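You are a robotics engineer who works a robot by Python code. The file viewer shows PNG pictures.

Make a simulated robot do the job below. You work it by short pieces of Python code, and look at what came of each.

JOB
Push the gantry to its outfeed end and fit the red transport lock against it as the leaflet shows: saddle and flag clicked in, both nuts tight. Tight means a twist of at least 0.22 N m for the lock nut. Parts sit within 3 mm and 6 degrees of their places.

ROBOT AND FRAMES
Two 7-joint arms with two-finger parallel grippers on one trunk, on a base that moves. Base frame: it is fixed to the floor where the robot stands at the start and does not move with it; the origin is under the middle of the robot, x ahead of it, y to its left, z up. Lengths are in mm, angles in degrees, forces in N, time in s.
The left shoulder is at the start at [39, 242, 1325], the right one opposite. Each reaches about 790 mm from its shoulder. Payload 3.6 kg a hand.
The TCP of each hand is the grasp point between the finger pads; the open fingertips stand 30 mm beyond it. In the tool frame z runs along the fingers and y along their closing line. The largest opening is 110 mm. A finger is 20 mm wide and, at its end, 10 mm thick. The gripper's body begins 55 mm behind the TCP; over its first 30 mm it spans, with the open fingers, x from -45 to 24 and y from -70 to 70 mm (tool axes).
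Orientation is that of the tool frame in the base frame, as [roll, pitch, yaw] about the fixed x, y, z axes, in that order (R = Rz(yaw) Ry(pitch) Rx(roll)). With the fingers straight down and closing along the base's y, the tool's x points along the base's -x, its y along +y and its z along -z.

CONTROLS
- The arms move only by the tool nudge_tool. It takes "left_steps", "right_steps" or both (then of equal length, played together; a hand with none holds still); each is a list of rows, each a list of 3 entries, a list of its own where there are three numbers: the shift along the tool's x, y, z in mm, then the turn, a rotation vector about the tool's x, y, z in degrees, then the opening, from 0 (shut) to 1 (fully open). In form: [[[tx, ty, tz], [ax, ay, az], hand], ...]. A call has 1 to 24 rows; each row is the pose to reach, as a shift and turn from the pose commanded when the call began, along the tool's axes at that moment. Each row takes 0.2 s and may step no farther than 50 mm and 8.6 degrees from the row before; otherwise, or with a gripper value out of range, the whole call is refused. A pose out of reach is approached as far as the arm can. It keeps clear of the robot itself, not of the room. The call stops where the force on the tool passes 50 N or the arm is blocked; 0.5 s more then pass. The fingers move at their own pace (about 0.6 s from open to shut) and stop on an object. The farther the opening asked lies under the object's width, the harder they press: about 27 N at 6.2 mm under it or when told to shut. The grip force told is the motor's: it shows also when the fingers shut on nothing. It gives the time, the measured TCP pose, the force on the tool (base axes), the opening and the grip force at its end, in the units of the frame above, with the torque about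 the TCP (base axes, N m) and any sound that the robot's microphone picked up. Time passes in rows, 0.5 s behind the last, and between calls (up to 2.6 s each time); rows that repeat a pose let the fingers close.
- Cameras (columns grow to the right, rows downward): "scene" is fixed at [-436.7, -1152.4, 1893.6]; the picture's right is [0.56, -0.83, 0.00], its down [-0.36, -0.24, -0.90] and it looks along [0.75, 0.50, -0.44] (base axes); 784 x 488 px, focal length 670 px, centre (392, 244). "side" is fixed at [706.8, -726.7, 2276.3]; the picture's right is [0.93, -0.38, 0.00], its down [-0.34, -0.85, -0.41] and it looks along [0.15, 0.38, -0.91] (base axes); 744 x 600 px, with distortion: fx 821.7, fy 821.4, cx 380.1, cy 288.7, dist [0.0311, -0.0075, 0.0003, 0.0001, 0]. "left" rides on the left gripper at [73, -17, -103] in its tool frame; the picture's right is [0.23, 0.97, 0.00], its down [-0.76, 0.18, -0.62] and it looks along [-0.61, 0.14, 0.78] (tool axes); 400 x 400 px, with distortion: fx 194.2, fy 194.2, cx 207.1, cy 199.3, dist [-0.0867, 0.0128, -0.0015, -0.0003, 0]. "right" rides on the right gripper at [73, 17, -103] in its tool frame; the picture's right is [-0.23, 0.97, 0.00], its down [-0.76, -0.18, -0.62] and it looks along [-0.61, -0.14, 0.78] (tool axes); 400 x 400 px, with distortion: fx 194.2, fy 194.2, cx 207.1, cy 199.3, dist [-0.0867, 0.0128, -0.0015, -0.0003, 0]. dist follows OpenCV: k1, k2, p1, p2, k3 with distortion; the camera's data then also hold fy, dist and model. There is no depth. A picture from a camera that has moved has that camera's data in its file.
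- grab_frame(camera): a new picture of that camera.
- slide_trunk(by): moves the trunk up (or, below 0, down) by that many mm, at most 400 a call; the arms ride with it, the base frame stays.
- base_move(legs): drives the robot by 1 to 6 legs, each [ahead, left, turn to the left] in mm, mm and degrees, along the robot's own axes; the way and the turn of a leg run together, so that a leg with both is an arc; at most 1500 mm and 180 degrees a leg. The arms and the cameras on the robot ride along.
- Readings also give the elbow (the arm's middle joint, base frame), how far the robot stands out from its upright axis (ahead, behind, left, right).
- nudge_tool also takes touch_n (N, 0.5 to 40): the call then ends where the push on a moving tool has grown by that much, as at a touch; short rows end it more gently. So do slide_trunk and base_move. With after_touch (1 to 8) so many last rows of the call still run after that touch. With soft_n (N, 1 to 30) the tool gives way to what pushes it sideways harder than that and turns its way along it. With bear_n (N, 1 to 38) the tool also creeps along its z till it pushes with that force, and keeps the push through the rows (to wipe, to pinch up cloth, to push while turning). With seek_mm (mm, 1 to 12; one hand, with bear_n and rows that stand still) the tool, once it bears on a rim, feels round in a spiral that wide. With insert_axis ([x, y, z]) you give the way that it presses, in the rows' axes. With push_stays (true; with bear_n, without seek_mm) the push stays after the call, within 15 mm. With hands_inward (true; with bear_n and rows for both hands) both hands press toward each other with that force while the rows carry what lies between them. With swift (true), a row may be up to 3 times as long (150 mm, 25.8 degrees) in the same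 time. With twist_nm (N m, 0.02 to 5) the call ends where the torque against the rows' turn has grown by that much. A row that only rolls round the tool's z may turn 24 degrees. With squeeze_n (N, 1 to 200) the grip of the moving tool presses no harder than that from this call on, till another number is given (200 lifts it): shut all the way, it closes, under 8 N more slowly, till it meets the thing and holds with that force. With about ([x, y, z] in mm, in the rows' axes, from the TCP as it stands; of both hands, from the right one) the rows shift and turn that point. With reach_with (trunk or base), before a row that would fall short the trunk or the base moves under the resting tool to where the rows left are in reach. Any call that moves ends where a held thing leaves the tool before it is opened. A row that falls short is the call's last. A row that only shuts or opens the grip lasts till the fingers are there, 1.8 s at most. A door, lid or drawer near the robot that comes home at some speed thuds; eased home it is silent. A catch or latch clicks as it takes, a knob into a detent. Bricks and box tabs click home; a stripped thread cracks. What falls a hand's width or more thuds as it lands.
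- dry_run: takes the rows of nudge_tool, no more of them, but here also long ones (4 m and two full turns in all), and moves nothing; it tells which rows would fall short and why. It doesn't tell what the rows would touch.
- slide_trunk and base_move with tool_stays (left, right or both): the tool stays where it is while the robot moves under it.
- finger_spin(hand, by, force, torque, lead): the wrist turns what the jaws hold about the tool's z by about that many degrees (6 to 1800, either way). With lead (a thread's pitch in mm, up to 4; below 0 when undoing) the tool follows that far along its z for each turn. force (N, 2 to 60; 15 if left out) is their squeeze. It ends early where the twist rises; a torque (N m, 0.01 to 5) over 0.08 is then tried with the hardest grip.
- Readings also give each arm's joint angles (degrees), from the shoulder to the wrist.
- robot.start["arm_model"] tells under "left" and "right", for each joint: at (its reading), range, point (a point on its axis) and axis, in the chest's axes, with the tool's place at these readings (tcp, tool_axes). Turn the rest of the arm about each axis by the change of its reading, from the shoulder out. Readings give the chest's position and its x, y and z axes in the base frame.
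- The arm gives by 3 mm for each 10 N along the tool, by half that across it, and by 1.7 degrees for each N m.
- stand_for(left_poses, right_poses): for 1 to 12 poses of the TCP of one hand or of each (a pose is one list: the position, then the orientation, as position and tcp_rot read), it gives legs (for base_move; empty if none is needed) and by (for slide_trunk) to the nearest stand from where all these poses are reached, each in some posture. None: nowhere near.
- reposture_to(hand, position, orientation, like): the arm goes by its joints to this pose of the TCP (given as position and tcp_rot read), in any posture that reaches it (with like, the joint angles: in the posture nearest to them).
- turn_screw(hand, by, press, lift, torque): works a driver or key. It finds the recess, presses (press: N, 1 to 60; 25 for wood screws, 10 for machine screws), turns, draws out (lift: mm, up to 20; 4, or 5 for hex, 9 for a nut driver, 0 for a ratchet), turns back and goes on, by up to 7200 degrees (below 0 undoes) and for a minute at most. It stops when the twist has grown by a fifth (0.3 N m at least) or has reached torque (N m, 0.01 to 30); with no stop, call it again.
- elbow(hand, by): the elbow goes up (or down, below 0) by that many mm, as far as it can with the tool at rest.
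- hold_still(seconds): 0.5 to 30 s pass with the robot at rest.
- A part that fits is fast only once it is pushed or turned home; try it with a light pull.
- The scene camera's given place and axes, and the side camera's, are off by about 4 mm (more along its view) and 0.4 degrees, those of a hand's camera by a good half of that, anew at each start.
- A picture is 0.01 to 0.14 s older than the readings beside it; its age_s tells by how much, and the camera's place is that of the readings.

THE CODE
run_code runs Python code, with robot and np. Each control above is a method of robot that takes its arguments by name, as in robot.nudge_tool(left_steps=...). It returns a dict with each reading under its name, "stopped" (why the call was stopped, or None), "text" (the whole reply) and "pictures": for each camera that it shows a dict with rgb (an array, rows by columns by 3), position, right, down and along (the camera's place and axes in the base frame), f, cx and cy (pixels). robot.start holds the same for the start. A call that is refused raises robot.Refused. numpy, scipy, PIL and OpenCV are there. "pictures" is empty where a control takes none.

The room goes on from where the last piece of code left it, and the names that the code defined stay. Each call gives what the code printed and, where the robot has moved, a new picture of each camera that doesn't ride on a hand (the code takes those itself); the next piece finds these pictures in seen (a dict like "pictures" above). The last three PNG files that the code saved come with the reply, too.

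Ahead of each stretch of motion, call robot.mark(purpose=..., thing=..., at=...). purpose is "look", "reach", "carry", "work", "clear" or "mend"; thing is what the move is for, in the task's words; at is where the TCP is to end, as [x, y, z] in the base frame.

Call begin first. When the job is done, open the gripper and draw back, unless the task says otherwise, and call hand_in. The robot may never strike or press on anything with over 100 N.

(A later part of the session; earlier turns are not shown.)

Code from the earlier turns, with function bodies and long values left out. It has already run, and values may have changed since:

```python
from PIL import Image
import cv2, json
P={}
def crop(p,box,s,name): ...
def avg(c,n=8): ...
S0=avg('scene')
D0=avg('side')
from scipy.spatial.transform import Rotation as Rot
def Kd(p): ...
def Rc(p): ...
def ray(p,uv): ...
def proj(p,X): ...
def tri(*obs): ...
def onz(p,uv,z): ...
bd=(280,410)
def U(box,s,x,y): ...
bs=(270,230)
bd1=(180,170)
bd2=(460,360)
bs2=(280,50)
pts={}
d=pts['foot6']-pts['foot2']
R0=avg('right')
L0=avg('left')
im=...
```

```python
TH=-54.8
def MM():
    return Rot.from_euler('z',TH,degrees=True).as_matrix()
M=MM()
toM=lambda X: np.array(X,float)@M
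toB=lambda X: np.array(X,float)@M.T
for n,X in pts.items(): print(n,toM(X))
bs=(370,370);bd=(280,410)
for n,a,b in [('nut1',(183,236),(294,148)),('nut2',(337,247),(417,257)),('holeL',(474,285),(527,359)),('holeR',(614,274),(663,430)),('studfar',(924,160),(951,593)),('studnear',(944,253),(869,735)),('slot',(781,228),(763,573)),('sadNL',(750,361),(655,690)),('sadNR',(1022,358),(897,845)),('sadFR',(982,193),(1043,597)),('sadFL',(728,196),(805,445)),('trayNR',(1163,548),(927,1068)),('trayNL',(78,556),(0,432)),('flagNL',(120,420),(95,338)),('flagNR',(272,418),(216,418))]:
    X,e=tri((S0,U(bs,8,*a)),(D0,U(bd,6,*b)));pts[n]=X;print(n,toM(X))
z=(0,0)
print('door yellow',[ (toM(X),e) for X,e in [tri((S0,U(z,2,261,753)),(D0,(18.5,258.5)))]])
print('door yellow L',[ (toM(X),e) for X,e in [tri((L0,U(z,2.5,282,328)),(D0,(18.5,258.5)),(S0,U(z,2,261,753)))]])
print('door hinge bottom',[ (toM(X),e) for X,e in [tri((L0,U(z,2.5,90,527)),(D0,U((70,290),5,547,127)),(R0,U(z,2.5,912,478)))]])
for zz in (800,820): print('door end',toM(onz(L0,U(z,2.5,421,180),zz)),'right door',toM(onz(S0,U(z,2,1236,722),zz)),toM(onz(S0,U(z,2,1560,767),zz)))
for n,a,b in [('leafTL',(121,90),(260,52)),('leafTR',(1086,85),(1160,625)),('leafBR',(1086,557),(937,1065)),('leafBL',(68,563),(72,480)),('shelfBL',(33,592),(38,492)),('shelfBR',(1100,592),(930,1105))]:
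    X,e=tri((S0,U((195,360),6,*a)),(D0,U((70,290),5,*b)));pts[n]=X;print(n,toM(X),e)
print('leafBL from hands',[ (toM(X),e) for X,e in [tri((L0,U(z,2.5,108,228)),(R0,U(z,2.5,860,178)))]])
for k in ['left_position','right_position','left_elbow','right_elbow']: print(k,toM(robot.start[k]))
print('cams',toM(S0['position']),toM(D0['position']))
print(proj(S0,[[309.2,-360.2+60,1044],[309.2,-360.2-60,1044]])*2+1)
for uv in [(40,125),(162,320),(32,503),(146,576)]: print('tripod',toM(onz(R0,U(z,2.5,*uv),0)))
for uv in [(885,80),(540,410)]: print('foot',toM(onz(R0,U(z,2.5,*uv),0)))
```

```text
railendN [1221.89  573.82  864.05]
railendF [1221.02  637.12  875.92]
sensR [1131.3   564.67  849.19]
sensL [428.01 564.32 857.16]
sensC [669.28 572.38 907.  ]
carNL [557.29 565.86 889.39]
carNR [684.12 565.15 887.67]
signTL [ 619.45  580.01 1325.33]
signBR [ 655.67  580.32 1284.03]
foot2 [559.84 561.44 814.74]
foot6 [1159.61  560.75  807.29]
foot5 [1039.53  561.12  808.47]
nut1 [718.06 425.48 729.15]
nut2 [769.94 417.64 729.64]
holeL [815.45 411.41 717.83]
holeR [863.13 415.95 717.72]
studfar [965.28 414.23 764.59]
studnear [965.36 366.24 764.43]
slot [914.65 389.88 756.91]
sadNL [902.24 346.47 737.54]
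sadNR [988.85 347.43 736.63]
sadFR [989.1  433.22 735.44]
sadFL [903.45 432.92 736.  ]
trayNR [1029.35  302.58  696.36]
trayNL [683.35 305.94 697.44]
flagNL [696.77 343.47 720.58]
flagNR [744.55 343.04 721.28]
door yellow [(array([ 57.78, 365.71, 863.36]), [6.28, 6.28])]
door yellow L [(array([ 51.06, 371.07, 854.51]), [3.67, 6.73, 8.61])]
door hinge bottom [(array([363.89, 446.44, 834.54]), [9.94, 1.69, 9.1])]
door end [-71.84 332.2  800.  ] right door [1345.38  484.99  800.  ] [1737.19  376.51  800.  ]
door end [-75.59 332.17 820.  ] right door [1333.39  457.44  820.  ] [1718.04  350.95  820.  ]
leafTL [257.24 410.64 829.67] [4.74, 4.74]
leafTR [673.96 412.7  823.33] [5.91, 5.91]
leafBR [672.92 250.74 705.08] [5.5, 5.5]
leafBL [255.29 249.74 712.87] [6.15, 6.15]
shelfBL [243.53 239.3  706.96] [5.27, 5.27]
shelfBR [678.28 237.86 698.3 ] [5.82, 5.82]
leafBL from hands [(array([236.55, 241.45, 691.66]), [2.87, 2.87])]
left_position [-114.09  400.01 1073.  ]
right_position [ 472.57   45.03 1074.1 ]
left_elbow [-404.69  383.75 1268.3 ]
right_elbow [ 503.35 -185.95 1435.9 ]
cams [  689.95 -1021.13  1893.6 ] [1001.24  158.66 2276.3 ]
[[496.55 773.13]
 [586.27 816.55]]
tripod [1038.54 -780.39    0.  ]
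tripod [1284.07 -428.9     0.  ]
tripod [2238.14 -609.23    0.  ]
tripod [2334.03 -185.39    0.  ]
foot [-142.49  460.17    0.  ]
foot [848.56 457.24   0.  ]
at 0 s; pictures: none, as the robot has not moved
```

```python
print(L0['position'],R0['position'])
for n,uv in [('door end a',(418,176)),('door end b',(425,182)),('door bottom',(92,527)),('door bottom2',(250,348)),('post a',(545,365)),('post b',(561,340)),('post c',(597,322)),('post d',(561,357)),('frame edge',(345,420))]:
    print(n,[onz(L0,U(z,2.5,*uv),zz)[:2] for zz in (810,830)],toM(onz(L0,U(z,2.5,*uv),820)))
for n,uv in [('edge1',(0,405)),('edge2',(0,457)),('edge1',(200,290)),('edge2',(200,320)),('postL',(563,580)),('postM',(600,580)),('postR',(700,560))]:
    o,v=ray(L0,U(z,2.5,*uv));print(n,np.degrees(np.arctan2(v[1],v[0])))
AM=robot.start['arm_model']
def fk(hand,q,chest=None):
    m=AM[hand];T=np.eye(4);Ps=[];As=[]
    for i in range(7):
        a=np.array(m['axis'][i]);a=a/np.linalg.norm(a);p=np.array(m['point'][i])
        Ps.append(T[:3,:3]@p+T[:3,3]);As.append(T[:3,:3]@a)
        R=Rot.from_rotvec(a*np.radians(q[i]-m['at'][i])).as_matrix()
        E=np.eye(4);E[:3,:3]=R;E[:3,3]=p-R@p;T=T@E
    tcp=T[:3,:3]@np.array(m['tcp'])+T[:3,3];R=T[:3,:3]@np.array(m['tool_axes']).T
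    Ps=np.array(Ps);As=np.array(As)
    if chest is not None:
        c,A=chest;tcp=c+A@tcp;R=A@R;Ps=Ps@A.T+c;As=As@A.T
    return tcp,R,Ps,As
def chest_of(r): return np.array(r['chest position']),np.array(r['chest axes']).T
for h in ('left','right'):
    t,R,Ps,As=fk(h,robot.start[h+'_joint angles'],chest_of(robot.start));print(h,t,'\n',toM(Ps))
crop(S0,(200,230,320,420),6,'a.png')
crop(D0,(0,0,200,600),2,'b.png')
crop(S0,(0,0,260,420),3,'c.png')
```

```text
[ 188.7  307.7 1177.4] [ 237.9 -341.9 1176.8]
door end a [array([227.06, 249.51]), array([224.98, 252.68])] [-74.9  329.43 820.  ]
door end b [array([229.55, 254.43]), array([227.33, 257.33])] [-77.41 334.16 820.  ]
door bottom [array([617.73, -68.6 ]), array([594.38, -48.11])] [397.03 461.6  820.  ]
door bottom2 [array([372.32, 131.1 ]), array([362.32, 140.71])] [100.68 378.49 820.  ]
post a [array([334.91, 363.6 ]), array([326.95, 360.56])] [-105.11  479.14  820.  ]
post b [array([312.28, 370.31]), array([305.55, 366.9 ])] [-123.14  464.9   820.  ]
post c [array([292.34, 392.92]), array([286.7 , 388.28])] [-152.29  461.73  820.  ]
post d [array([325.52, 374.14]), array([318.07, 370.53])] [-118.76  477.58  820.  ]
frame edge [array([421.97, 208.24]), array([409.27, 213.66])] [ 67.2  461.22 820.  ]
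edge1 -55.67302196222051
edge2 -51.815252485398126
edge1 -55.649676760761466
edge2 -51.89274748323893
postL 20.200823420432457
postM 25.87226128447284
postR 40.97769803366318
left [ 260.63  323.49 1073.65] 
 [[-120.14  131.72 1324.98]
 [-175.71  170.92 1324.98]
 [-249.22  226.82 1309.54]
 [-402.75  379.15 1267.67]
 [-309.85  404.92 1261.25]
 [-113.98  399.81 1263.59]
 [-114.04  399.67 1208.63]]
right [ 309.54 -358.76 1074.4 ] 
 [[ 163.74  -68.53 1324.98]
 [ 219.3  -107.73 1324.98]
 [ 300.03 -137.93 1361.65]
 [ 502.43 -186.21 1434.16]
 [ 511.69 -106.76 1379.93]
 [ 471.65   46.26 1264.34]
 [ 471.64   46.17 1209.37]]
at 0 s; pictures: a.png, b.png, c.png
```

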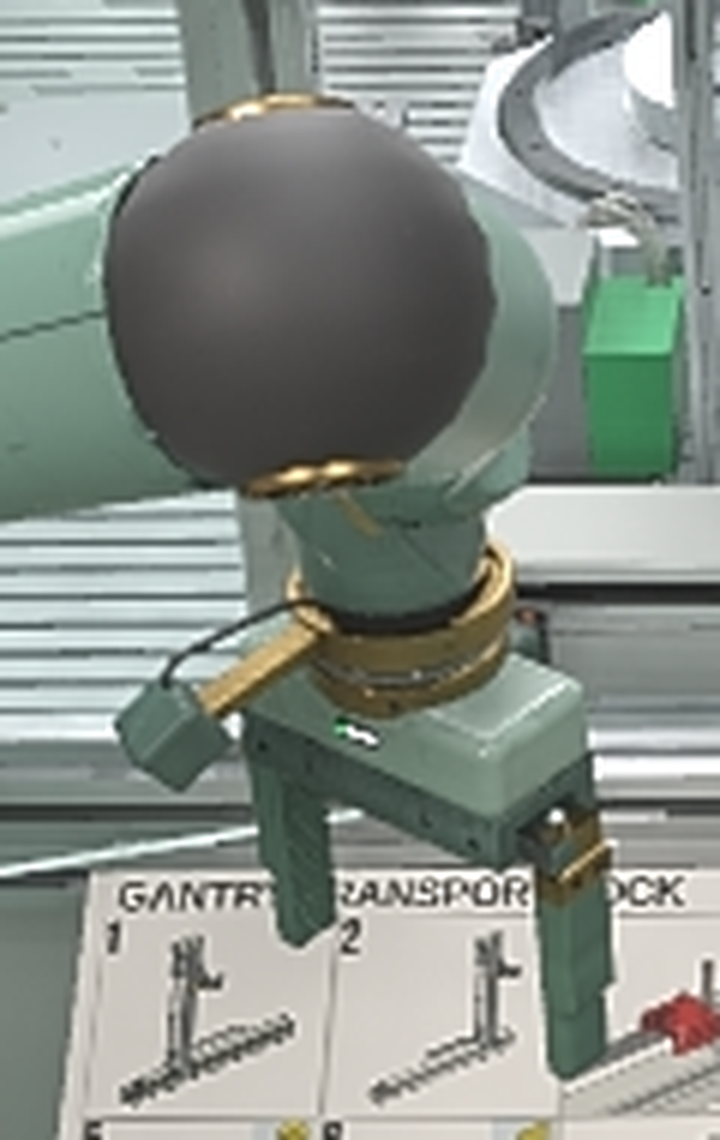

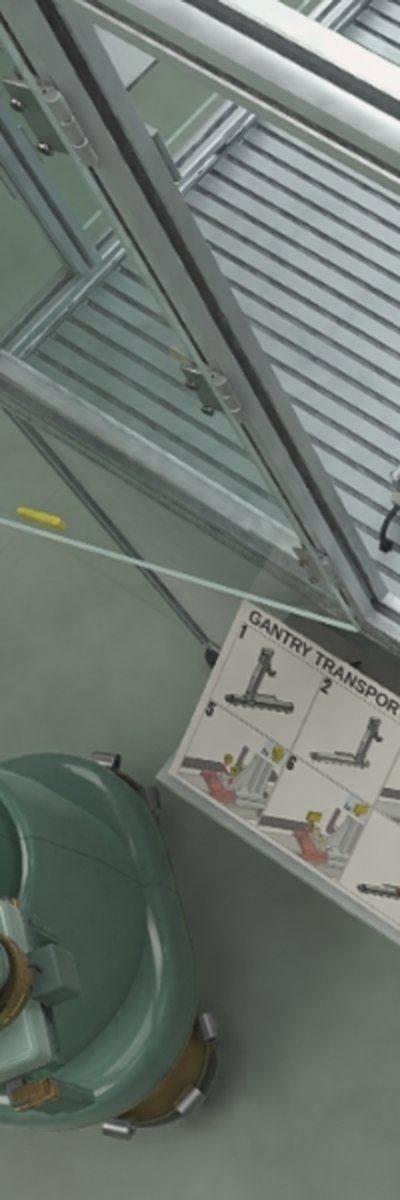

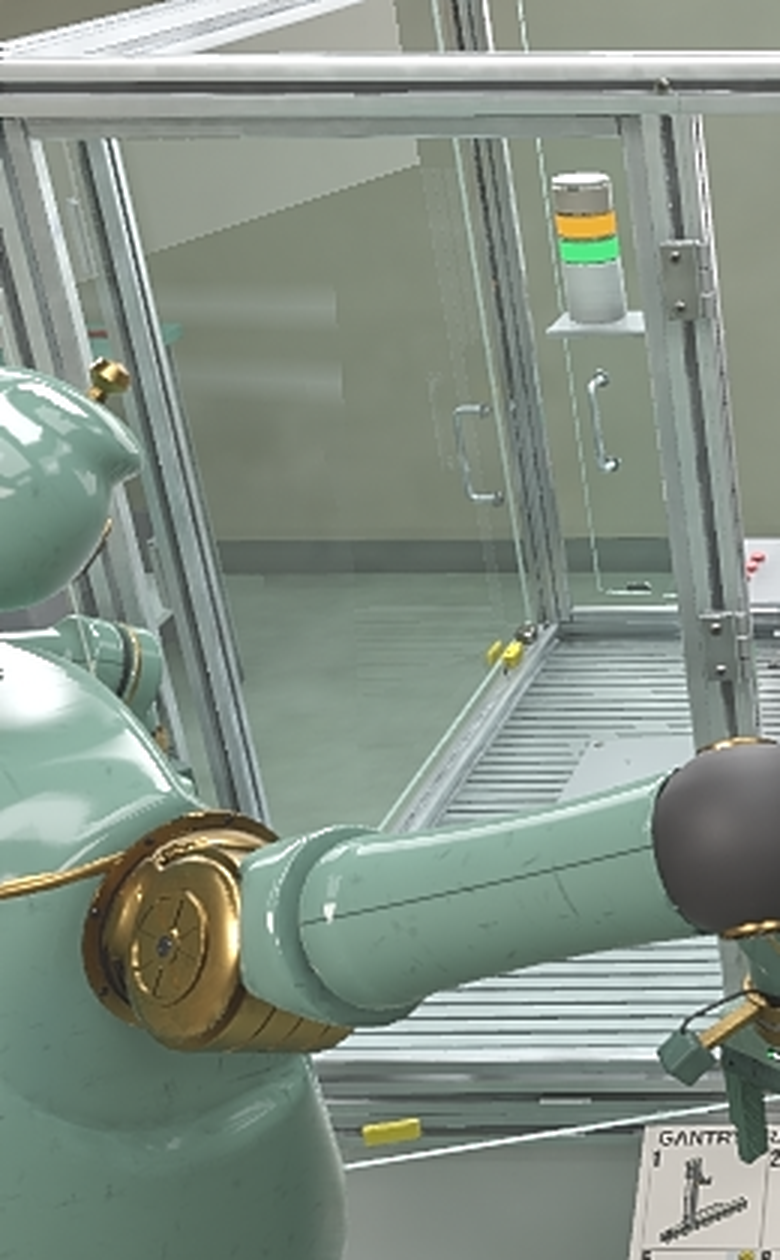

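```python
for uv,zz in [((107,755),80),((158,800),80),((215,1030),80),((195,1105),80),((115,1133),80),((190,930),250),((165,830),250),((195,1000),250),((25,840),350),((10,790),350)]:
    print(uv,zz,onz(D0,U(z,2,*uv),zz))
def closest_axis(p,uv,c=(0,0)):
    o,v=ray(p,uv);t=-((o[:2]-c)@v[:2])/(v[:2]@v[:2]);return o+t*v
for uv in [(228,800),(215,870),(185,925),(150,955),(210,975),(90,300)]:
    X=closest_axis(S0,U(z,2,*uv));print('sil',X,toM(X))
for uv in [(300,22),(250,28),(380,103),(490,50)]:
    print('L',[onz(L0,U(z,2.5,*uv),zz) for zz in (250,400,700)])
bs=(270,230);bd=(280,410)
for n,a,b in [('magL',(584,494),(512,62)),('magR',(768,491),(868,290)),('yelR',(881,477),(1104,416))]:
    X,e=tri((S0,U(bs,4,*a)),(D0,U(bd,6,*b)));pts[n]=X;print(n,toM(X),e)
print('tray back',toM(onz(D0,U(bd,6,1172,642),697)),toM(onz(D0,U(bd,6,250,50),697)))
X,e=tri((S0,U(bs2,4,488,480)),(D0,U(bd1,5,917,437)));print('fork motor top',toM(X),e)
print('chain',[toM(onz(D0,U(bd2,5,*uv),zz)) for uv,zz in [((320,105),885),((360,45),885),((440,240),830)]])
def onv(p,uv,vv):
    o,d=ray(p,uv);o=toM(o);d=toM(d);return o+d*(vv-o[1])/d[1]
print('chain S',[onv(S0,U(bs,4,*uv),vv) for uv,vv in [((850,265),700),((850,283),665),((928,305),665)]])
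for uv in [(255,975),(245,760),(228,560),(205,385),(140,355),(215,355),(295,915),(225,1050)]: print('cable',uv,onv(S0,U(bs2,4,*uv),600),onv(S0,U(bs2,4,*uv),660))
```

```text
(107, 755) 80 [129.68 268.11  80.  ]
(158, 800) 80 [179.56 178.1   80.  ]
(215, 1030) 80 [ 175.5  -152.22   80.  ]
(195, 1105) 80 [ 129.28 -233.39   80.  ]
(115, 1133) 80 [  28.29 -228.18   80.  ]
(190, 930) 250 [217.85 -68.41 250.  ]
(165, 830) 250 [219.31  66.48 250.  ]
(195, 1000) 250 [ 203.12 -153.18  250.  ]
(25, 840) 350 [ 87.41  78.03 350.  ]
(10, 790) 350 [ 83.46 146.12 350.  ]
sil [ 148.3   -80.97 1019.06] [ 151.65   74.51 1019.06]
sil [126.57 -65.6  936.26] [126.56  65.61 936.26]
sil [ 93.14 -44.54 876.78] [ 90.09  50.43 876.78]
sil [ 59.61 -26.27 852.73] [ 55.83  33.57 852.73]
sil [102.75 -50.29 801.73] [100.33  54.97 801.73]
sil [ 133.4   -70.28 1547.16] [ 134.33   68.5  1547.16]
L [array([121.45, -33.35, 250.  ]), array([132.33,  21.81, 400.  ]), array([154.08, 132.14, 700.  ])]
L [array([ 142.  , -106.53,  250.  ]), array([149.55, -39.53, 400.  ]), array([164.66,  94.47, 700.  ])]
L [array([197.98,  90.59, 250.  ]), array([196.48, 125.71, 400.  ]), array([193.48, 195.94, 700.  ])]
L [array([ 97.49, 242.84, 250.  ]), array([112.24, 253.33, 400.  ]), array([141.75, 274.31, 700.  ])]
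magL [780.69 459.79 853.68] [6.11, 6.11]
magR [903.64 459.1  854.17] [5.89, 5.89]
yelR [979.3  463.35 861.07] [6.03, 6.03]
tray back [1023.12  451.77  697.  ] [675.35 451.59 697.  ]
fork motor top [ 742.76  528.86 1346.16] [6.3, 6.3]
chain [array([975.94, 665.27, 885.  ]), array([977.19, 692.45, 885.  ]), array([1035.68,  664.05,  830.  ])]
chain S [array([997.26, 700.  , 884.96]), array([991.91, 665.  , 890.27]), array([1050.54,  665.  ,  870.74])]
cable (255, 975) [591.49 600.   956.79] [587.84 660.   922.12]
cable (245, 760) [ 590.06  600.   1122.44] [ 586.36  660.   1093.9 ]
cable (228, 560) [ 583.86  600.   1265.46] [ 579.94  660.   1242.21]
cable (205, 385) [ 573.71  600.   1382.69] [ 569.41  660.   1363.78]
cable (140, 355) [ 534.1   600.   1402.36] [ 528.33  660.   1384.18]
cable (215, 355) [ 580.7   600.   1402.04] [ 576.66  660.   1383.84]
cable (295, 915) [ 620.47  600.   1003.98] [617.9  660.   971.05]
cable (225, 1050) [568.44 600.   896.15] [563.94 660.   859.23]
at 0 s; pictures: none, as the robot has not moved
```

```python
def R2(a): a=np.radians(a);return np.array([[np.cos(a),-np.sin(a)],[np.sin(a),np.cos(a)]])
def leg_for(pose,target):
    d=R2(-pose[2])@(np.array(target[:2])-pose[:2]);th=target[2]-pose[2];t=np.radians(th)
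    k=1 if abs(t)<1e-6 else (t/2)/np.sin(t/2)
    w=k*R2(-th/2)@d;return [float(w[0]),float(w[1]),float(th)]
def simlegs(pose,legs,n=30):
    pose=np.array(pose,float);out=[pose.copy()]
    for a,l,t in legs:
        for i in range(n):
            pose[:2]+=R2(pose[2]+t/n/2)@np.array([a,l])/n;pose[2]+=t/n;out.append(pose.copy())
    return out
def segd(p,a,b):
    a=np.array(a,float);b=np.array(b,float);t=np.clip((p-a)@(b-a)/((b-a)@(b-a)),0,1);return np.linalg.norm(p-a-t*(b-a))
def outline(c):
    o=[(-10,70),(10,70),(-10,-70),(10,-70),(-24,62),(-24,-62),(24,62),(24,-62),(45,25),(45,-25),(-90,35),(-90,-35),(-60,35),(-60,-35)]+[(52*np.cos(a),52*np.sin(a)) for a in np.arange(0,6.28,.4)]
    return np.array(o)+c
p0=np.array([0,0,0.]);p1=np.array([-12,22,30.]);p2=np.r_[toB([330,20,0])[:2],47.2]
legs=[leg_for(p0,p1),leg_for(p1,p2)];print(legs)
for i,ps in enumerate(simlegs(p0,legs)):
    if i<10 or i%4==0:
        res=[]
        for c in [(261,324),(309,-360)]:
            Q=toM(np.c_[outline(c)@R2(ps[2]).T+ps[:2],np.zeros(28)])[:,:2]
            res+=[min(segd(q,(-76,332),(380,450)) for q in Q),min(segd(q,(-152,460),(400,455)) for q in Q)]
        print(i,toM([*ps[:2],0])[:2],round(ps[2],1),np.array(res))
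```

```text
[[-5.964996868300954, 24.636662220040566, 30.0], [-3.968296027771752, -356.6228579706958, 17.200000000000003]]
Traceback (most recent call last):
  File "code8", line 24, in <module>
    Q=toM(np.c_[outline(c)@R2(ps[2]).T+ps[:2],np.zeros(28)])[:,:2]
          ~~~~~^^^^^^^^^^^^^^^^^^^^^^^^^^^^^^^^^^^^^^^^^^^^
ValueError: all the input array dimensions except for the concatenation axis must match exactly, but along dimension 0, the array at index 0 has size 30 and the array at index 1 has size 28
at 0 s; pictures: none, as the robot has not moved
```

```python
for i,ps in enumerate(simlegs(p0,legs)):
    if i<10 or i%4==0:
        res=[]
        for c in [(261,324),(309,-360)]:
            Q=(outline(c)@R2(ps[2]).T+ps[:2])@M[:2,:2]
            res+=[min(segd(q,(-76,332),(380,450)) for q in Q),min(segd(q,(-152,460),(400,455)) for q in Q)]
        print(i,toM([*ps[:2],0])[:2],round(ps[2],1),np.array(res))
```

```text
0 [0. 0.] 0.0 [ 12.65   4.6  352.41 356.44]
1 [-0.79  0.3 ] 1.0 [ 14.24  10.13 344.12 348.33]
2 [-1.58  0.59] 2.0 [ 17.31  12.02 335.84 340.27]
3 [-2.38  0.87] 3.0 [ 18.26  14.06 327.58 332.26]
4 [-3.18  1.13] 4.0 [ 21.1   16.19 319.33 324.31]
5 [-3.99  1.38] 5.0 [ 25.5   18.43 311.1  316.42]
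6 [-4.8   1.62] 6.0 [ 30.78  20.96 302.88 308.6 ]
7 [-5.62  1.84] 7.0 [ 36.58  25.75 294.7  300.85]
8 [-6.44  2.04] 8.0 [ 42.35  31.47 286.54 293.2 ]
9 [-7.26  2.23] 9.0 [ 47.05  34.76 278.4  285.64]
12 [-9.75  2.72] 12.0 [ 63.63  52.91 254.2  261.6 ]
16 [-13.1    3.17] 16.0 [ 88.49  79.9  222.47 227.91]
20 [-16.47   3.38] 20.0 [114.53 110.34 191.45 196.35]
24 [-19.85   3.35] 24.0 [141.02 141.19 158.05 167.48]
28 [-23.22   3.09] 28.0 [167.64 170.52 125.72 139.06]
32 [-1.22  0.69] 31.1 [165.13 180.74 109.3  119.8 ]
36 [46.24 -2.25] 33.4 [135.26 173.18 106.78 108.83]
40 [93.78 -3.28] 35.7 [108.54 168.92 105.89 102.78]
44 [141.32  -2.42] 38.0 [ 85.68 170.   113.33 105.09]
48 [188.79   0.35] 40.3 [ 74.38 177.09 118.78 111.41]
52 [236.11   5.01] 42.6 [ 66.55 186.16 132.78 120.3 ]
56 [283.21  11.57] 44.9 [ 66.16 193.42 153.03 137.15]
60 [330.  20.] 47.2 [ 76.88 199.16 177.   159.44]
at 0 s; pictures: none, as the robot has not moved
```

```python
def show(r,h='right'):
    global last
    last=r
    R=Rot.from_euler('xyz',r[h+'_tcp_rot'],degrees=True).as_matrix()
    b=r['robot x, y, heading']
    print('t',r['clock'],'stop:',r['stopped'],'| M',toM(r[h+'_position']),'x',toM(R[:,0]).round(3),'z',toM(R[:,2]).round(3),'F',toM(r[h+'_contact_force']),'T',toM(r[h+'_moment']),'w',r[h+'_gripper_width'],r[h+'_gripper_force'])
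    print('   q',r[h+'_joint angles'],'elb',toM(r[h+'_elbow']).round(),'base',toM([b[0],b[1],0])[:2],b[2],'chest z',r['chest position'][2])
    known=set(robot.start.keys())
    ex={k:v for k,v in r.items() if k not in known}
    if ex: print('   extra',ex)
robot.mark(purpose='reach',thing='gantry',at=toB([618,397,1074]).tolist())
r=robot.base_move(legs=legs,touch_n=10)
show(r);show(r,'left');print(r['text'])
R1=avg('right');crop(R1,(0,0,400,260),3.5,'a.png')
```

```text
t 12.2 stop: None | M [ 621.92  395.53 1073.7 ] x [ 0.2  -0.98 -0.  ] z [-0. -0. -1.] F [-0.15  0.48  0.8 ] T [-0.   -0.02 -0.02] w 110.1 0.1
   q [-27.9, 117.1, 5.2, 131.2, -106.8, 63.1, -147.3] elb [ 812.  258. 1435.] base [331.39  18.2 ] 46.8 chest z 1325.8
t 12.2 stop: None | M [ -37.6   209.35 1072.3 ] x [ 0.2  -0.98 -0.  ] z [-0.  0. -1.] F [-0.06 -0.08 -0.8 ] T [0.01 0.04 0.01] w 110.1 0.1
   q [14.8, 80.3, -23.8, 143.4, 110.8, -110.5, 92.1] elb [-218.  -16. 1268.] base [331.39  18.2 ] 46.8 chest z 1325.8
clock: 12.2
left_position: [149.4, 151.4, 1072.3]
left_tcp_rot: [-180.0, 0.1, -133.1]
left_contact_force: [-0.1, 0.0, -0.8]
left_moment: [0.04, 0.01, 0.01]
left_gripper_width: 110.1
left_gripper_force: 0.1
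left_joint angles: [14.8, 80.3, -23.8, 143.4, 110.8, -110.5, 92.1]
left_elbow: [-139.0, 168.9, 1268.5]
right_position: [681.7, -280.2, 1073.7]
right_tcp_rot: [180.0, 0.0, -133.1]
right_contact_force: [0.3, 0.4, 0.8]
right_moment: [-0.02, -0.01, -0.02]
right_gripper_width: 110.1
right_gripper_force: 0.1
right_joint angles: [-27.9, 117.1, 5.2, 131.2, -106.8, 63.1, -147.3]
right_elbow: [678.8, -514.5, 1434.7]
trunk travel left (down, up): [-440.0, 324.0]
robot x, y, heading: [205.9, -260.3, 46.8]
stands out: [367.0, 328.0, 618.0, 597.0]
chest position: [219.0, -246.8, 1325.8]
chest axes: [[0.6829, 0.7287, -0.0517], [-0.7297, 0.6838, -0.0001], [0.0352, 0.0378, 0.9987]]
at 12 s; pictures: scene, side, a.png
```

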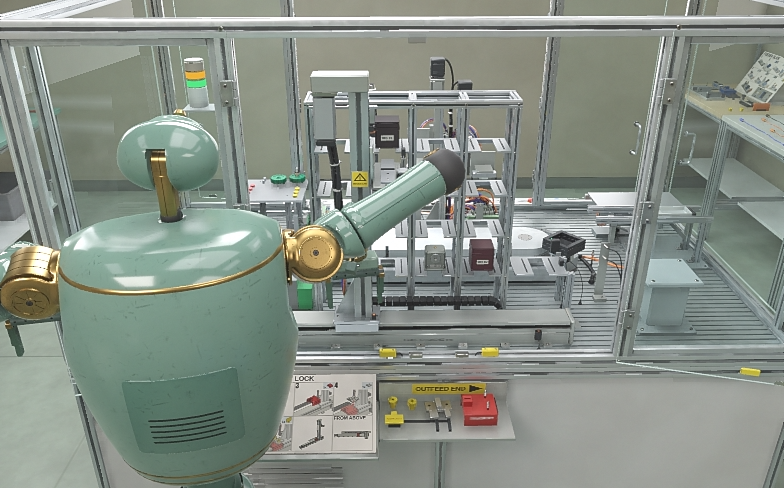

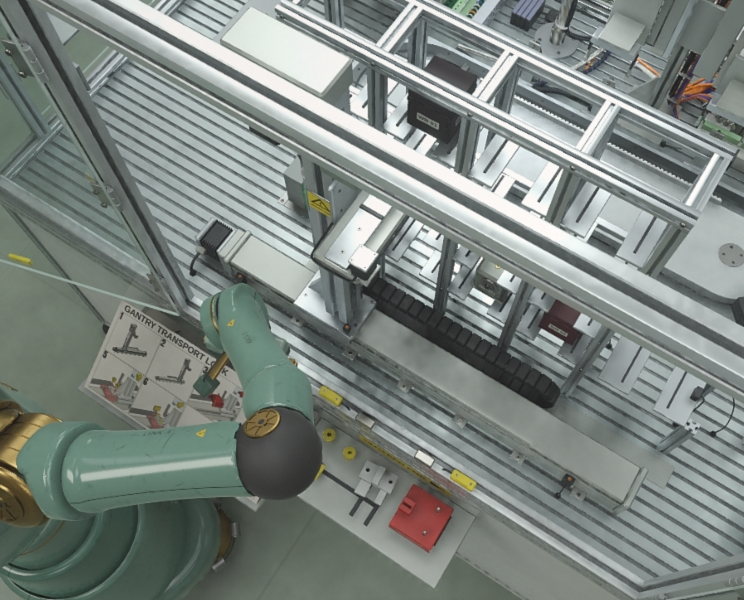

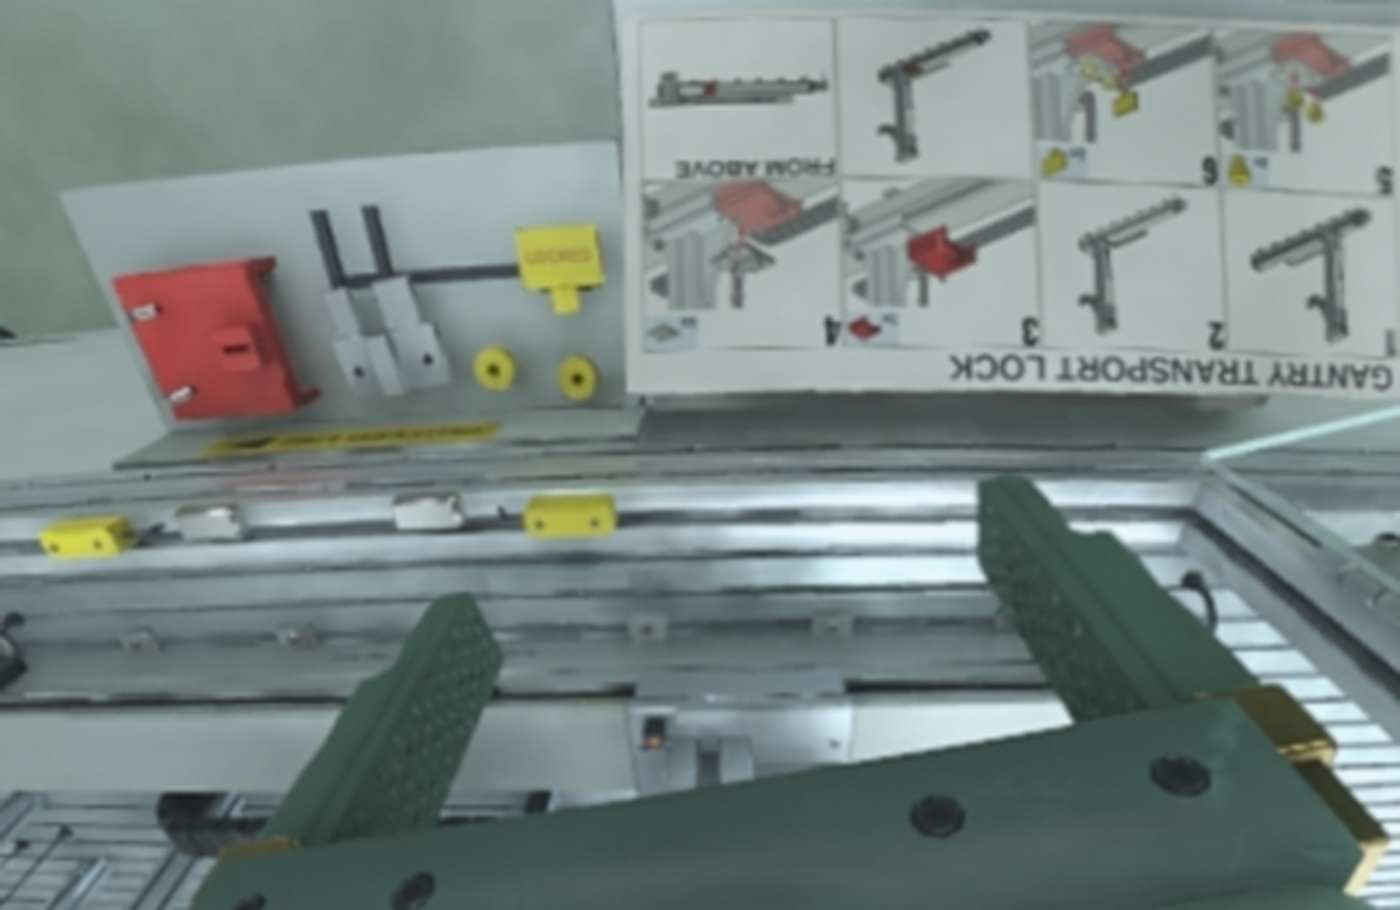

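```python
r1=r
crop(R1,(10,30,190,170),8,'a.png')
crop(R1,(160,160,280,235),10,'b.png')
im=Image.fromarray(R1['rgb']).crop((175,0,400,120)).resize((225*7,120*7),Image.LANCZOS).rotate(180);im.save('c.png')
print({k:v for k,v in R1.items() if k!='rgb'})
g=robot.grab_frame(camera='right');print(g.keys());print(g['text'])
for i in range(3): print(robot.grab_frame(camera='right')['pictures']['right']['position'])
```

```text
{'position': array([ 620. , -322.8, 1176.7]), 'right': array([-0.56,  0.83,  0.  ]), 'down': array([0.65, 0.43, 0.62]), 'along': array([ 0.52,  0.35, -0.78]), 'f': 194.2, 'cx': 207.1, 'cy': 199.3, 'fy': 194.2, 'dist': array([-0.09,  0.01, -0.  , -0.  ,  0.  ]), 'model': 'radial', 'age_s': 0.03}
dict_keys(['stopped', 'text', 'taken', 'pictures'])
taken
[ 620.  -322.8 1176.7]
[ 620.  -322.8 1176.7]
[ 620.  -322.8 1176.7]
at 12 s; pictures: a.png, b.png, c.png
```

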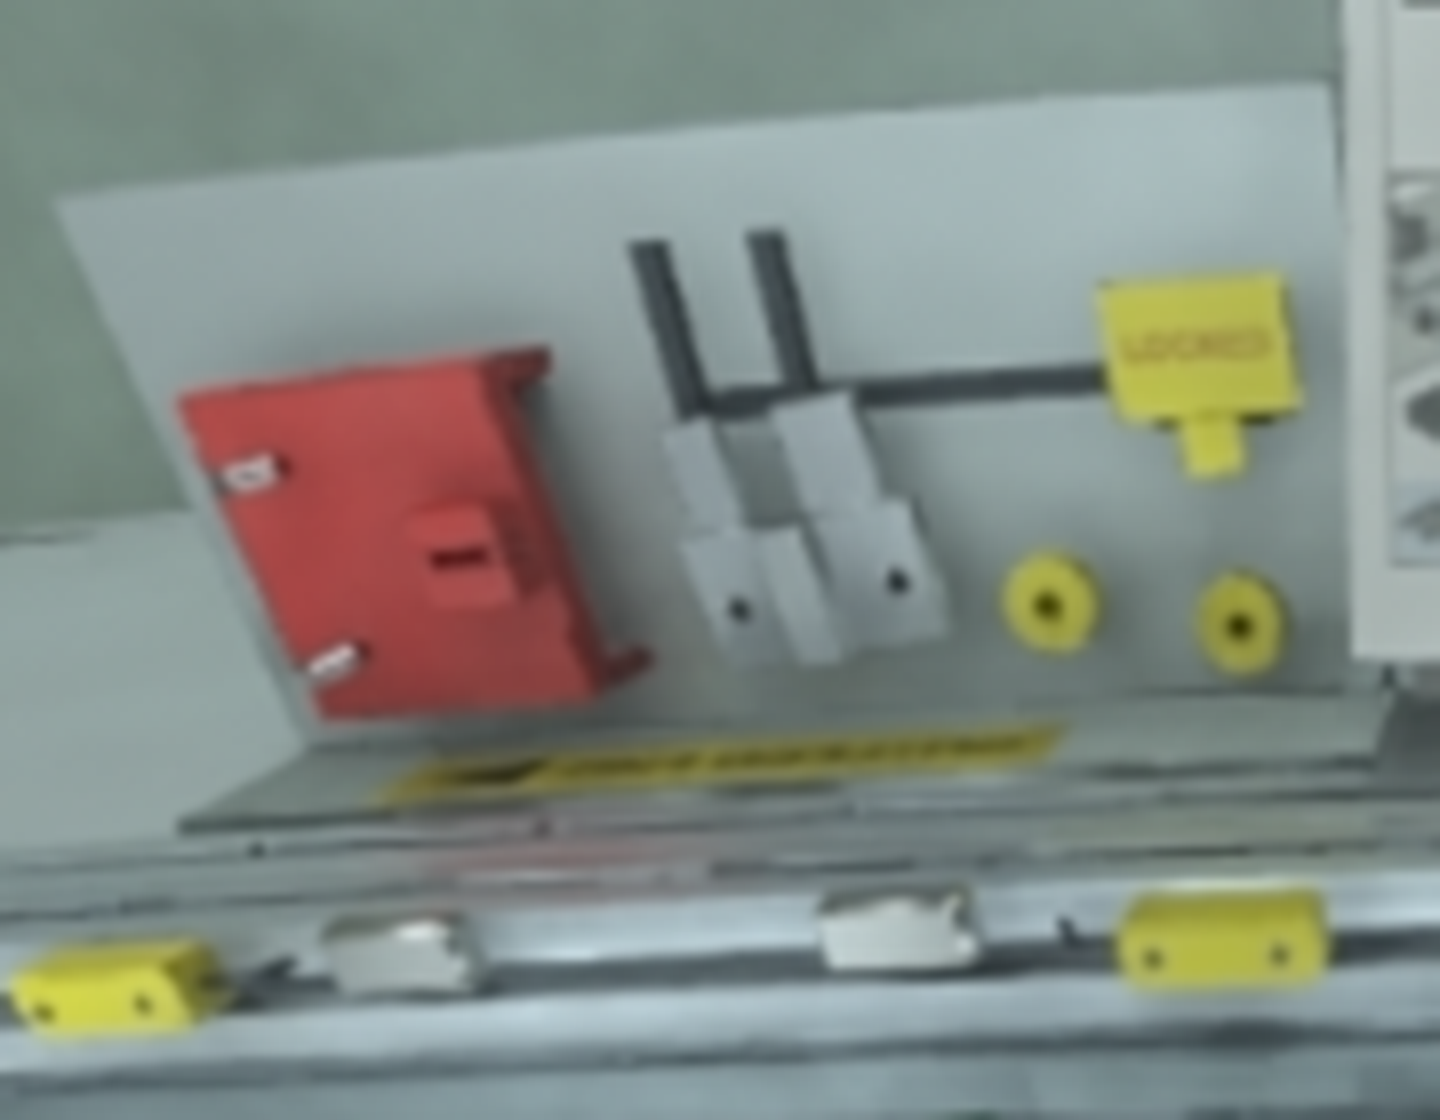

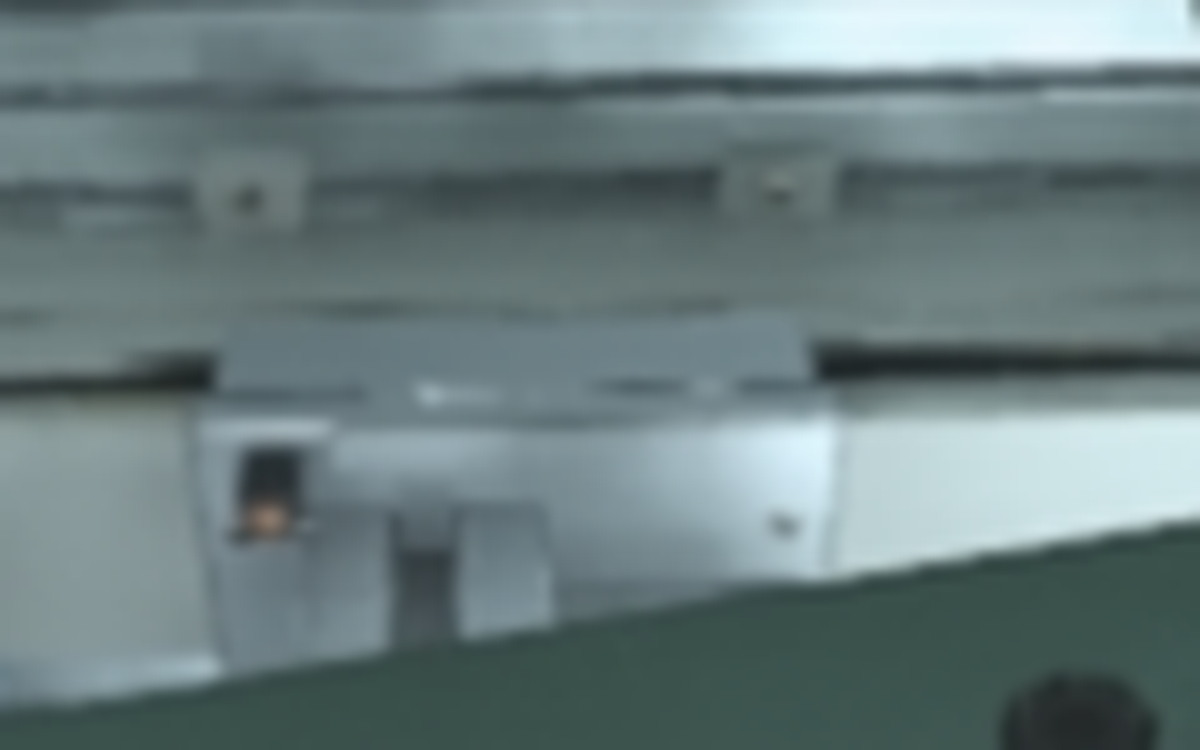

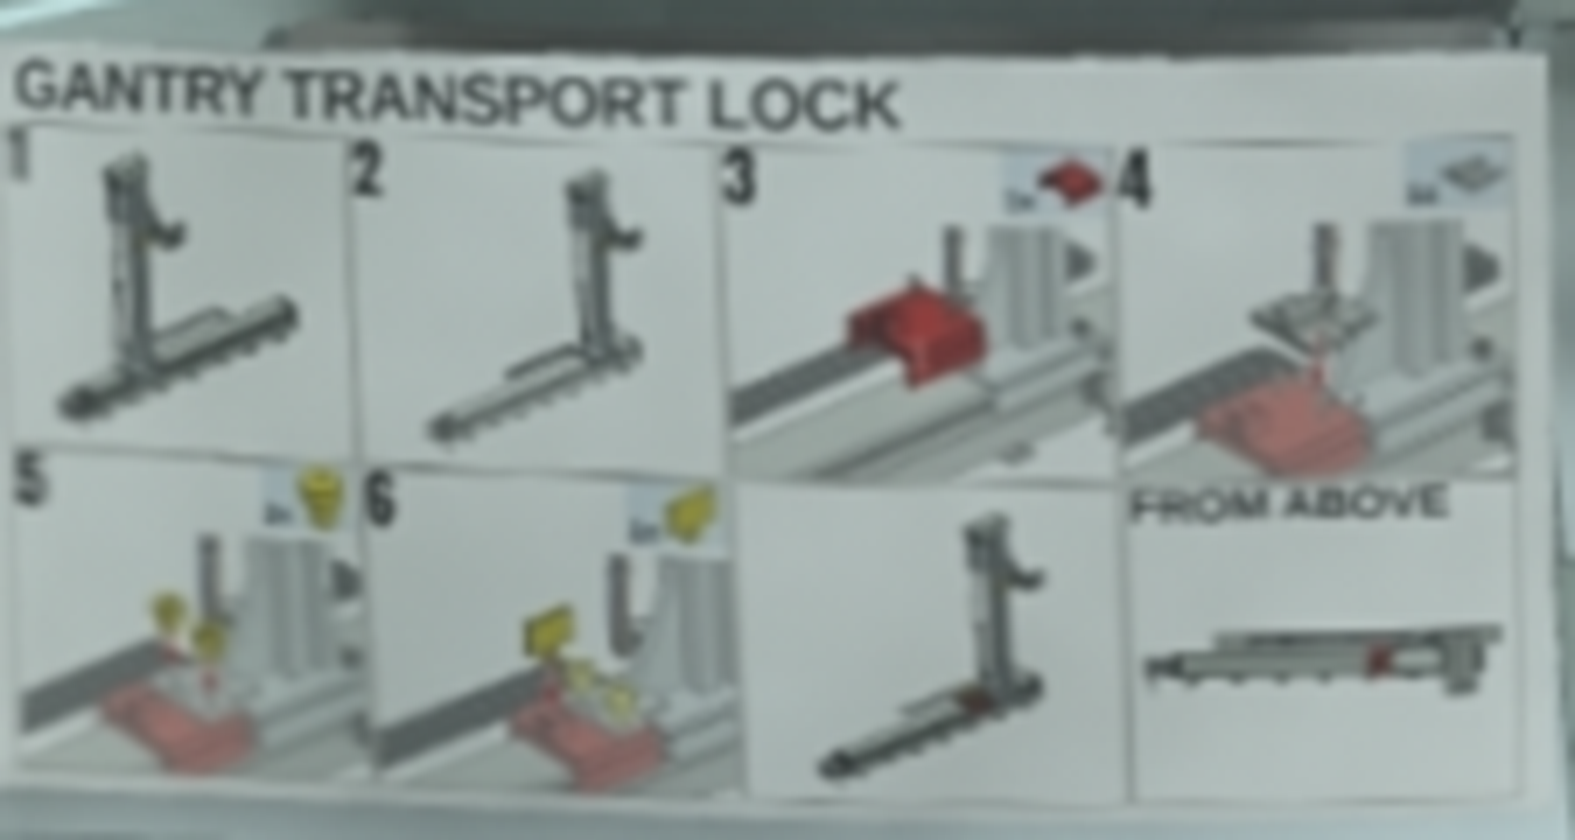

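```python
from scipy.optimize import least_squares
PIC={'S0':(S0,'scene'),'D0':(D0,'side'),'R0':(R0,'right'),'R1':(R1,'right'),'L0':(L0,'left')}
OBS={}
def ob(pic,box,s,**kw):
    for n,xy in kw.items(): OBS[(pic,n)]=(U(box,s,xy[0],xy[1]),xy[2] if len(xy)>2 else 0.4)
ob('S0',(370,370),8,nut1=(183,236),nut2=(337,247),holeL=(474,285),holeR=(614,274),studfar=(924,160,.7),studnear=(944,253,.7),slot=(781,228),sadNL=(750,361,.7),sadNR=(1022,358,.7),sadFR=(982,193,.7),sadFL=(728,196,.7),trayNR=(1163,548,.7),flagNL=(120,420,.7),flagNR=(272,418,.7))
ob('D0',(280,410),6,nut1=(294,148),nut2=(417,257),holeL=(527,359),holeR=(663,430),studfar=(951,593),studnear=(869,735),slot=(763,573),sadNL=(655,690,.7),sadNR=(897,845,.7),sadFR=(1043,597,.7),sadFL=(805,445,.7),trayNR=(927,1068,.7),flagNL=(95,338,.7),flagNR=(216,418,.7),yelRa=(1060,390),yelRb=(1146,442))
ob('R1',(10,30),8,nut1=(1240,626),nut2=(1048,605),holeL=(897,581),holeR=(740,609),studfar=(314,668,.8),studnear=(232,476,.8),slot=(459,556),sadNL=(472,362,.8),sadNR=(178,400,.7),sadFR=(322,720,.7),sadFL=(592,700,.8),trayNR=(53,198,.7),flagNL=(1281,274,.7),flagNR=(1098,286,.7),yelRa=(143,1003),yelRb=(42,1012))
ob('S0',(270,230),4,sensR=(1074,405),sensL=(72,411),sensC=(417,339),carNL=(256,368,1),foot2=(263,461,.8),foot3=(432,460,.8),foot6=(1108,457,.8),foot5=(940,458,.8),carscrew=(271,342,.6))
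ob('D0',(180,170),5,sensL=(298,530),sensC=(834,786),carNL=(571,663,.7),foot2=(589,752),foot3=(851,913),carscrew=(628,623),signTL=(638,103,.7),signBR=(754,236,.7))
ob('D0',(460,360),5,sensR=(547,594),foot6=(591,673),foot5=(290,485))
ob('S0',(280,50),4,signTL=(288,486,.7),signBR=(350,548,.7))
ob('R1',(160,160),10,sensC=(267,520),carscrew=(783,524),foot2=(776,188),foot3=(249,198),carNL=(840,420,1))
for n,a,b in [('leafTL',(121,90),(260,52)),('leafTR',(1086,85),(1160,625)),('leafBR',(1086,557),(937,1065)),('shelfBL',(33,592),(38,492)),('shelfBR',(1100,592),(930,1105))]:
    ob('S0',(195,360),6,**{n:(*a,.7)});ob('D0',(70,290),5,**{n:(*b,.7)})
ob('R1',(10,30),8,leafTR=(1354,658,.6))
ob('R0',(0,0),2.5,shelfBL=(861,177,.7),shelfBR=(526,475,1))
ob('L0',(0,0),2.5,shelfBL=(110,226,1))
CAMS=['scene','side','right','left'];CAL={c:np.zeros(6) for c in CAMS};PN={};PT={}
def orth(R):
    u,s,vt=np.linalg.svd(R);return u@vt
def adj(p,d):
    R=orth(Rc(p));q=dict(p);q['position']=p['position']+R.T@d[3:]
    R2_=Rot.from_rotvec(np.radians(d[:3])).as_matrix()@R
    q['right'],q['down'],q['along']=R2_;return q
def C(name): 
    p,c=PIC[name];return adj(p,CAL[c]+PN.get(name,np.zeros(6)))
EXTRA=[lambda P:[(P['sensL'][2]-P['sensR'][2])/.3,(P['foot2'][2]-P['foot6'][2])/.3,(P['foot3'][2]-P['foot5'][2])/.3,(P['foot3'][2]-P['foot2'][2])/.3,(P['leafTL'][2]-P['leafTR'][2])/.3,(P['shelfBL'][2]-P['shelfBR'][2])/.3,(P['nut1'][2]-P['nut2'][2])/.1,(P['holeL'][2]-P['holeR'][2])/.3]+[(P['sadNL'][2]-P[k][2])/.3 for k in('sadNR','sadFR','sadFL')]]
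CEXTRA=[]
def BA(verbose=True,showpts=None):
    names=sorted({n for (p,n) in OBS if sum(1 for (a,b) in OBS if b==n)>=2})
    hp=[k for k,(p,c) in PIC.items() if c in('left','right') and any(a==k for a,b in OBS)]
    for n in names:
        if n not in PT: PT[n]=tri(*[(C(a),OBS[(a,b)][0]) for (a,b) in OBS if b==n])[0]
    x0=np.r_[np.concatenate([CAL[c] for c in CAMS]),np.concatenate([PN.get(k,np.zeros(6)) for k in hp]),np.concatenate([PT[n] for n in names])]
    by={k:[n for n in names if (k,n) in OBS] for k in PIC}
    def un(x):
        cal={c:x[6*i:6*i+6] for i,c in enumerate(CAMS)};pn={k:x[24+6*i:30+6*i] for i,k in enumerate(hp)};o=24+6*len(hp)
        return cal,pn,{n:x[o+3*i:o+3*i+3] for i,n in enumerate(names)}
    def f(x,rep=False):
        cal,pn,P=un(x);res=[]
        for k,(p,c) in PIC.items():
            if not by[k]: continue
            q=adj(p,cal[c]+pn.get(k,0));e=proj(q,[P[n] for n in by[k]])-np.array([OBS[(k,n)][0] for n in by[k]])
            s=np.array([OBS[(k,n)][1] for n in by[k]])[:,None];res.append((e/s).ravel())
            if rep: print(k,'rms',np.sqrt((e**2).mean()).round(2),[(n,ee.round(1).tolist()) for n,ee,ss in zip(by[k],e,s) if np.abs(ee).max()>2*ss])
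        for c in CAMS: res.append(cal[c]/(np.array([.35,.35,.35,3.5,3.5,6]) if c in('scene','side') else np.array([.25,.25,.25,2,2,2.5])))
        for k in hp: res.append(pn[k]/np.array([.06,.06,.06,.4,.4,.4]))
        for g in EXTRA: res.append(np.array(g(P)))
        for g in CEXTRA: res.append(np.array(g(cal)))
        return np.concatenate(res)
    s=least_squares(f,x0,loss='soft_l1',f_scale=2)
    cal,pn,P=un(s.x);CAL.update(cal);PN.update(pn);PT.update(P)
    sd=np.sqrt(np.diag(np.linalg.inv(s.jac.T@s.jac)));sc,_,sp=un(sd)
    if verbose:
        f(s.x,True)
        for c in CAMS: print(c,CAL[c],'+-',sc[c])
        for n in names:
            if showpts is None or any(n.startswith(t) for t in showpts): print(n,toM(PT[n]),'+-',sp[n].round(1))
BA()
for a,b in [('sensL','sensR'),('foot2','foot6'),('leafTL','leafTR')]:
    d=PT[b]-PT[a];print(np.degrees(np.arctan2(d[1],d[0])),np.linalg.norm(d))
```

```text
S0 rms 0.32 []
D0 rms 0.18 []
R0 rms 0.36 []
R1 rms 0.25 []
L0 rms 0.16 []
scene [ 0.1   0.21  0.2  -1.22  0.4  -3.69] +- [0.12 0.12 0.14 3.26 3.31 4.6 ]
side [ 0.18 -0.18 -0.19  0.97  1.29  2.38] +- [0.13 0.12 0.18 2.99 3.1  3.98]
right [ 0.24  0.03 -0.06  0.28  1.68  1.86] +- [0.2  0.18 0.17 1.63 1.9  2.25]
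left [-0.01  0.07  0.03 -0.34  0.08 -0.41] +- [0.22 0.22 0.23 1.93 1.85 2.33]
carNL [555.19 568.93 879.49] +- [2.4 2.8 4.4]
carscrew [565.53 591.44 885.7 ] +- [2.2 2.3 3.4]
flagNL [696.63 343.65 712.33] +- [2.3 2.1 3.9]
flagNR [743.88 343.66 712.75] +- [2.4 2.2 3.8]
foot2 [558.24 564.3  803.26] +- [2.2 2.3 3.4]
foot3 [678.73 563.79 803.25] +- [2.3 2.2 3.4]
foot5 [1040.46  560.88  803.25] +- [3.1 2.6 3.4]
foot6 [1160.86  559.73  803.26] +- [3.4 2.8 3.4]
holeL [815.51 411.8  710.54] +- [2.5 2.2 3.3]
holeR [863.46 416.27 710.55] +- [2.6 2.3 3.3]
leafBR [672.41 251.07 696.25] +- [2.4 2.4 4.1]
leafTL [252.69 414.25 815.4 ] +- [2.2 2.7 3.5]
leafTR [673.3  413.25 815.4 ] +- [2.2 2.  3.5]
nut1 [717.7  426.37 721.09] +- [2.3 2.1 3.3]
nut2 [769.98 418.45 721.09] +- [2.4 2.1 3.3]
sadFL [904.28 432.75 730.91] +- [2.8 2.5 3.2]
sadFR [989.85 432.68 730.92] +- [3.  2.6 3.2]
sadNL [903.67 346.7  730.92] +- [2.7 2.4 3.2]
sadNR [989.56 347.76 730.91] +- [2.9 2.6 3.2]
sensC [668.03 574.92 898.55] +- [2.3 2.1 3.2]
sensL [424.91 568.07 845.28] +- [2.1 2.3 3.3]
sensR [1131.73  563.99  845.28] +- [3.3 2.7 3.3]
shelfBL [238.01 242.12 690.77] +- [1.9 2.2 3.3]
shelfBR [677.68 237.98 690.75] +- [2.4 2.2 3.3]
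signBR [ 652.52  583.84 1276.58] +- [2.3 2.6 3.4]
signTL [ 617.13  583.58 1317.44] +- [2.3 2.5 3.3]
slot [914.97 389.93 750.35] +- [2.6 2.3 3.2]
studfar [965.81 414.18 757.17] +- [2.8 2.4 3.6]
studnear [966.12 366.19 755.88] +- [2.7 2.4 3.6]
trayNR [1030.11  301.07  693.44] +- [3.  2.7 3.6]
yelRa [965.67 462.22 858.12] +- [2.6 2.3 3. ]
yelRb [993.58 462.57 858.88] +- [2.7 2.4 3. ]
-55.13046827299765 706.8278406083089
-55.23444542247923 602.6372883382255
-54.936779564964986 420.60829936138566
at 12 s; pictures: none, as the robot has not moved
```

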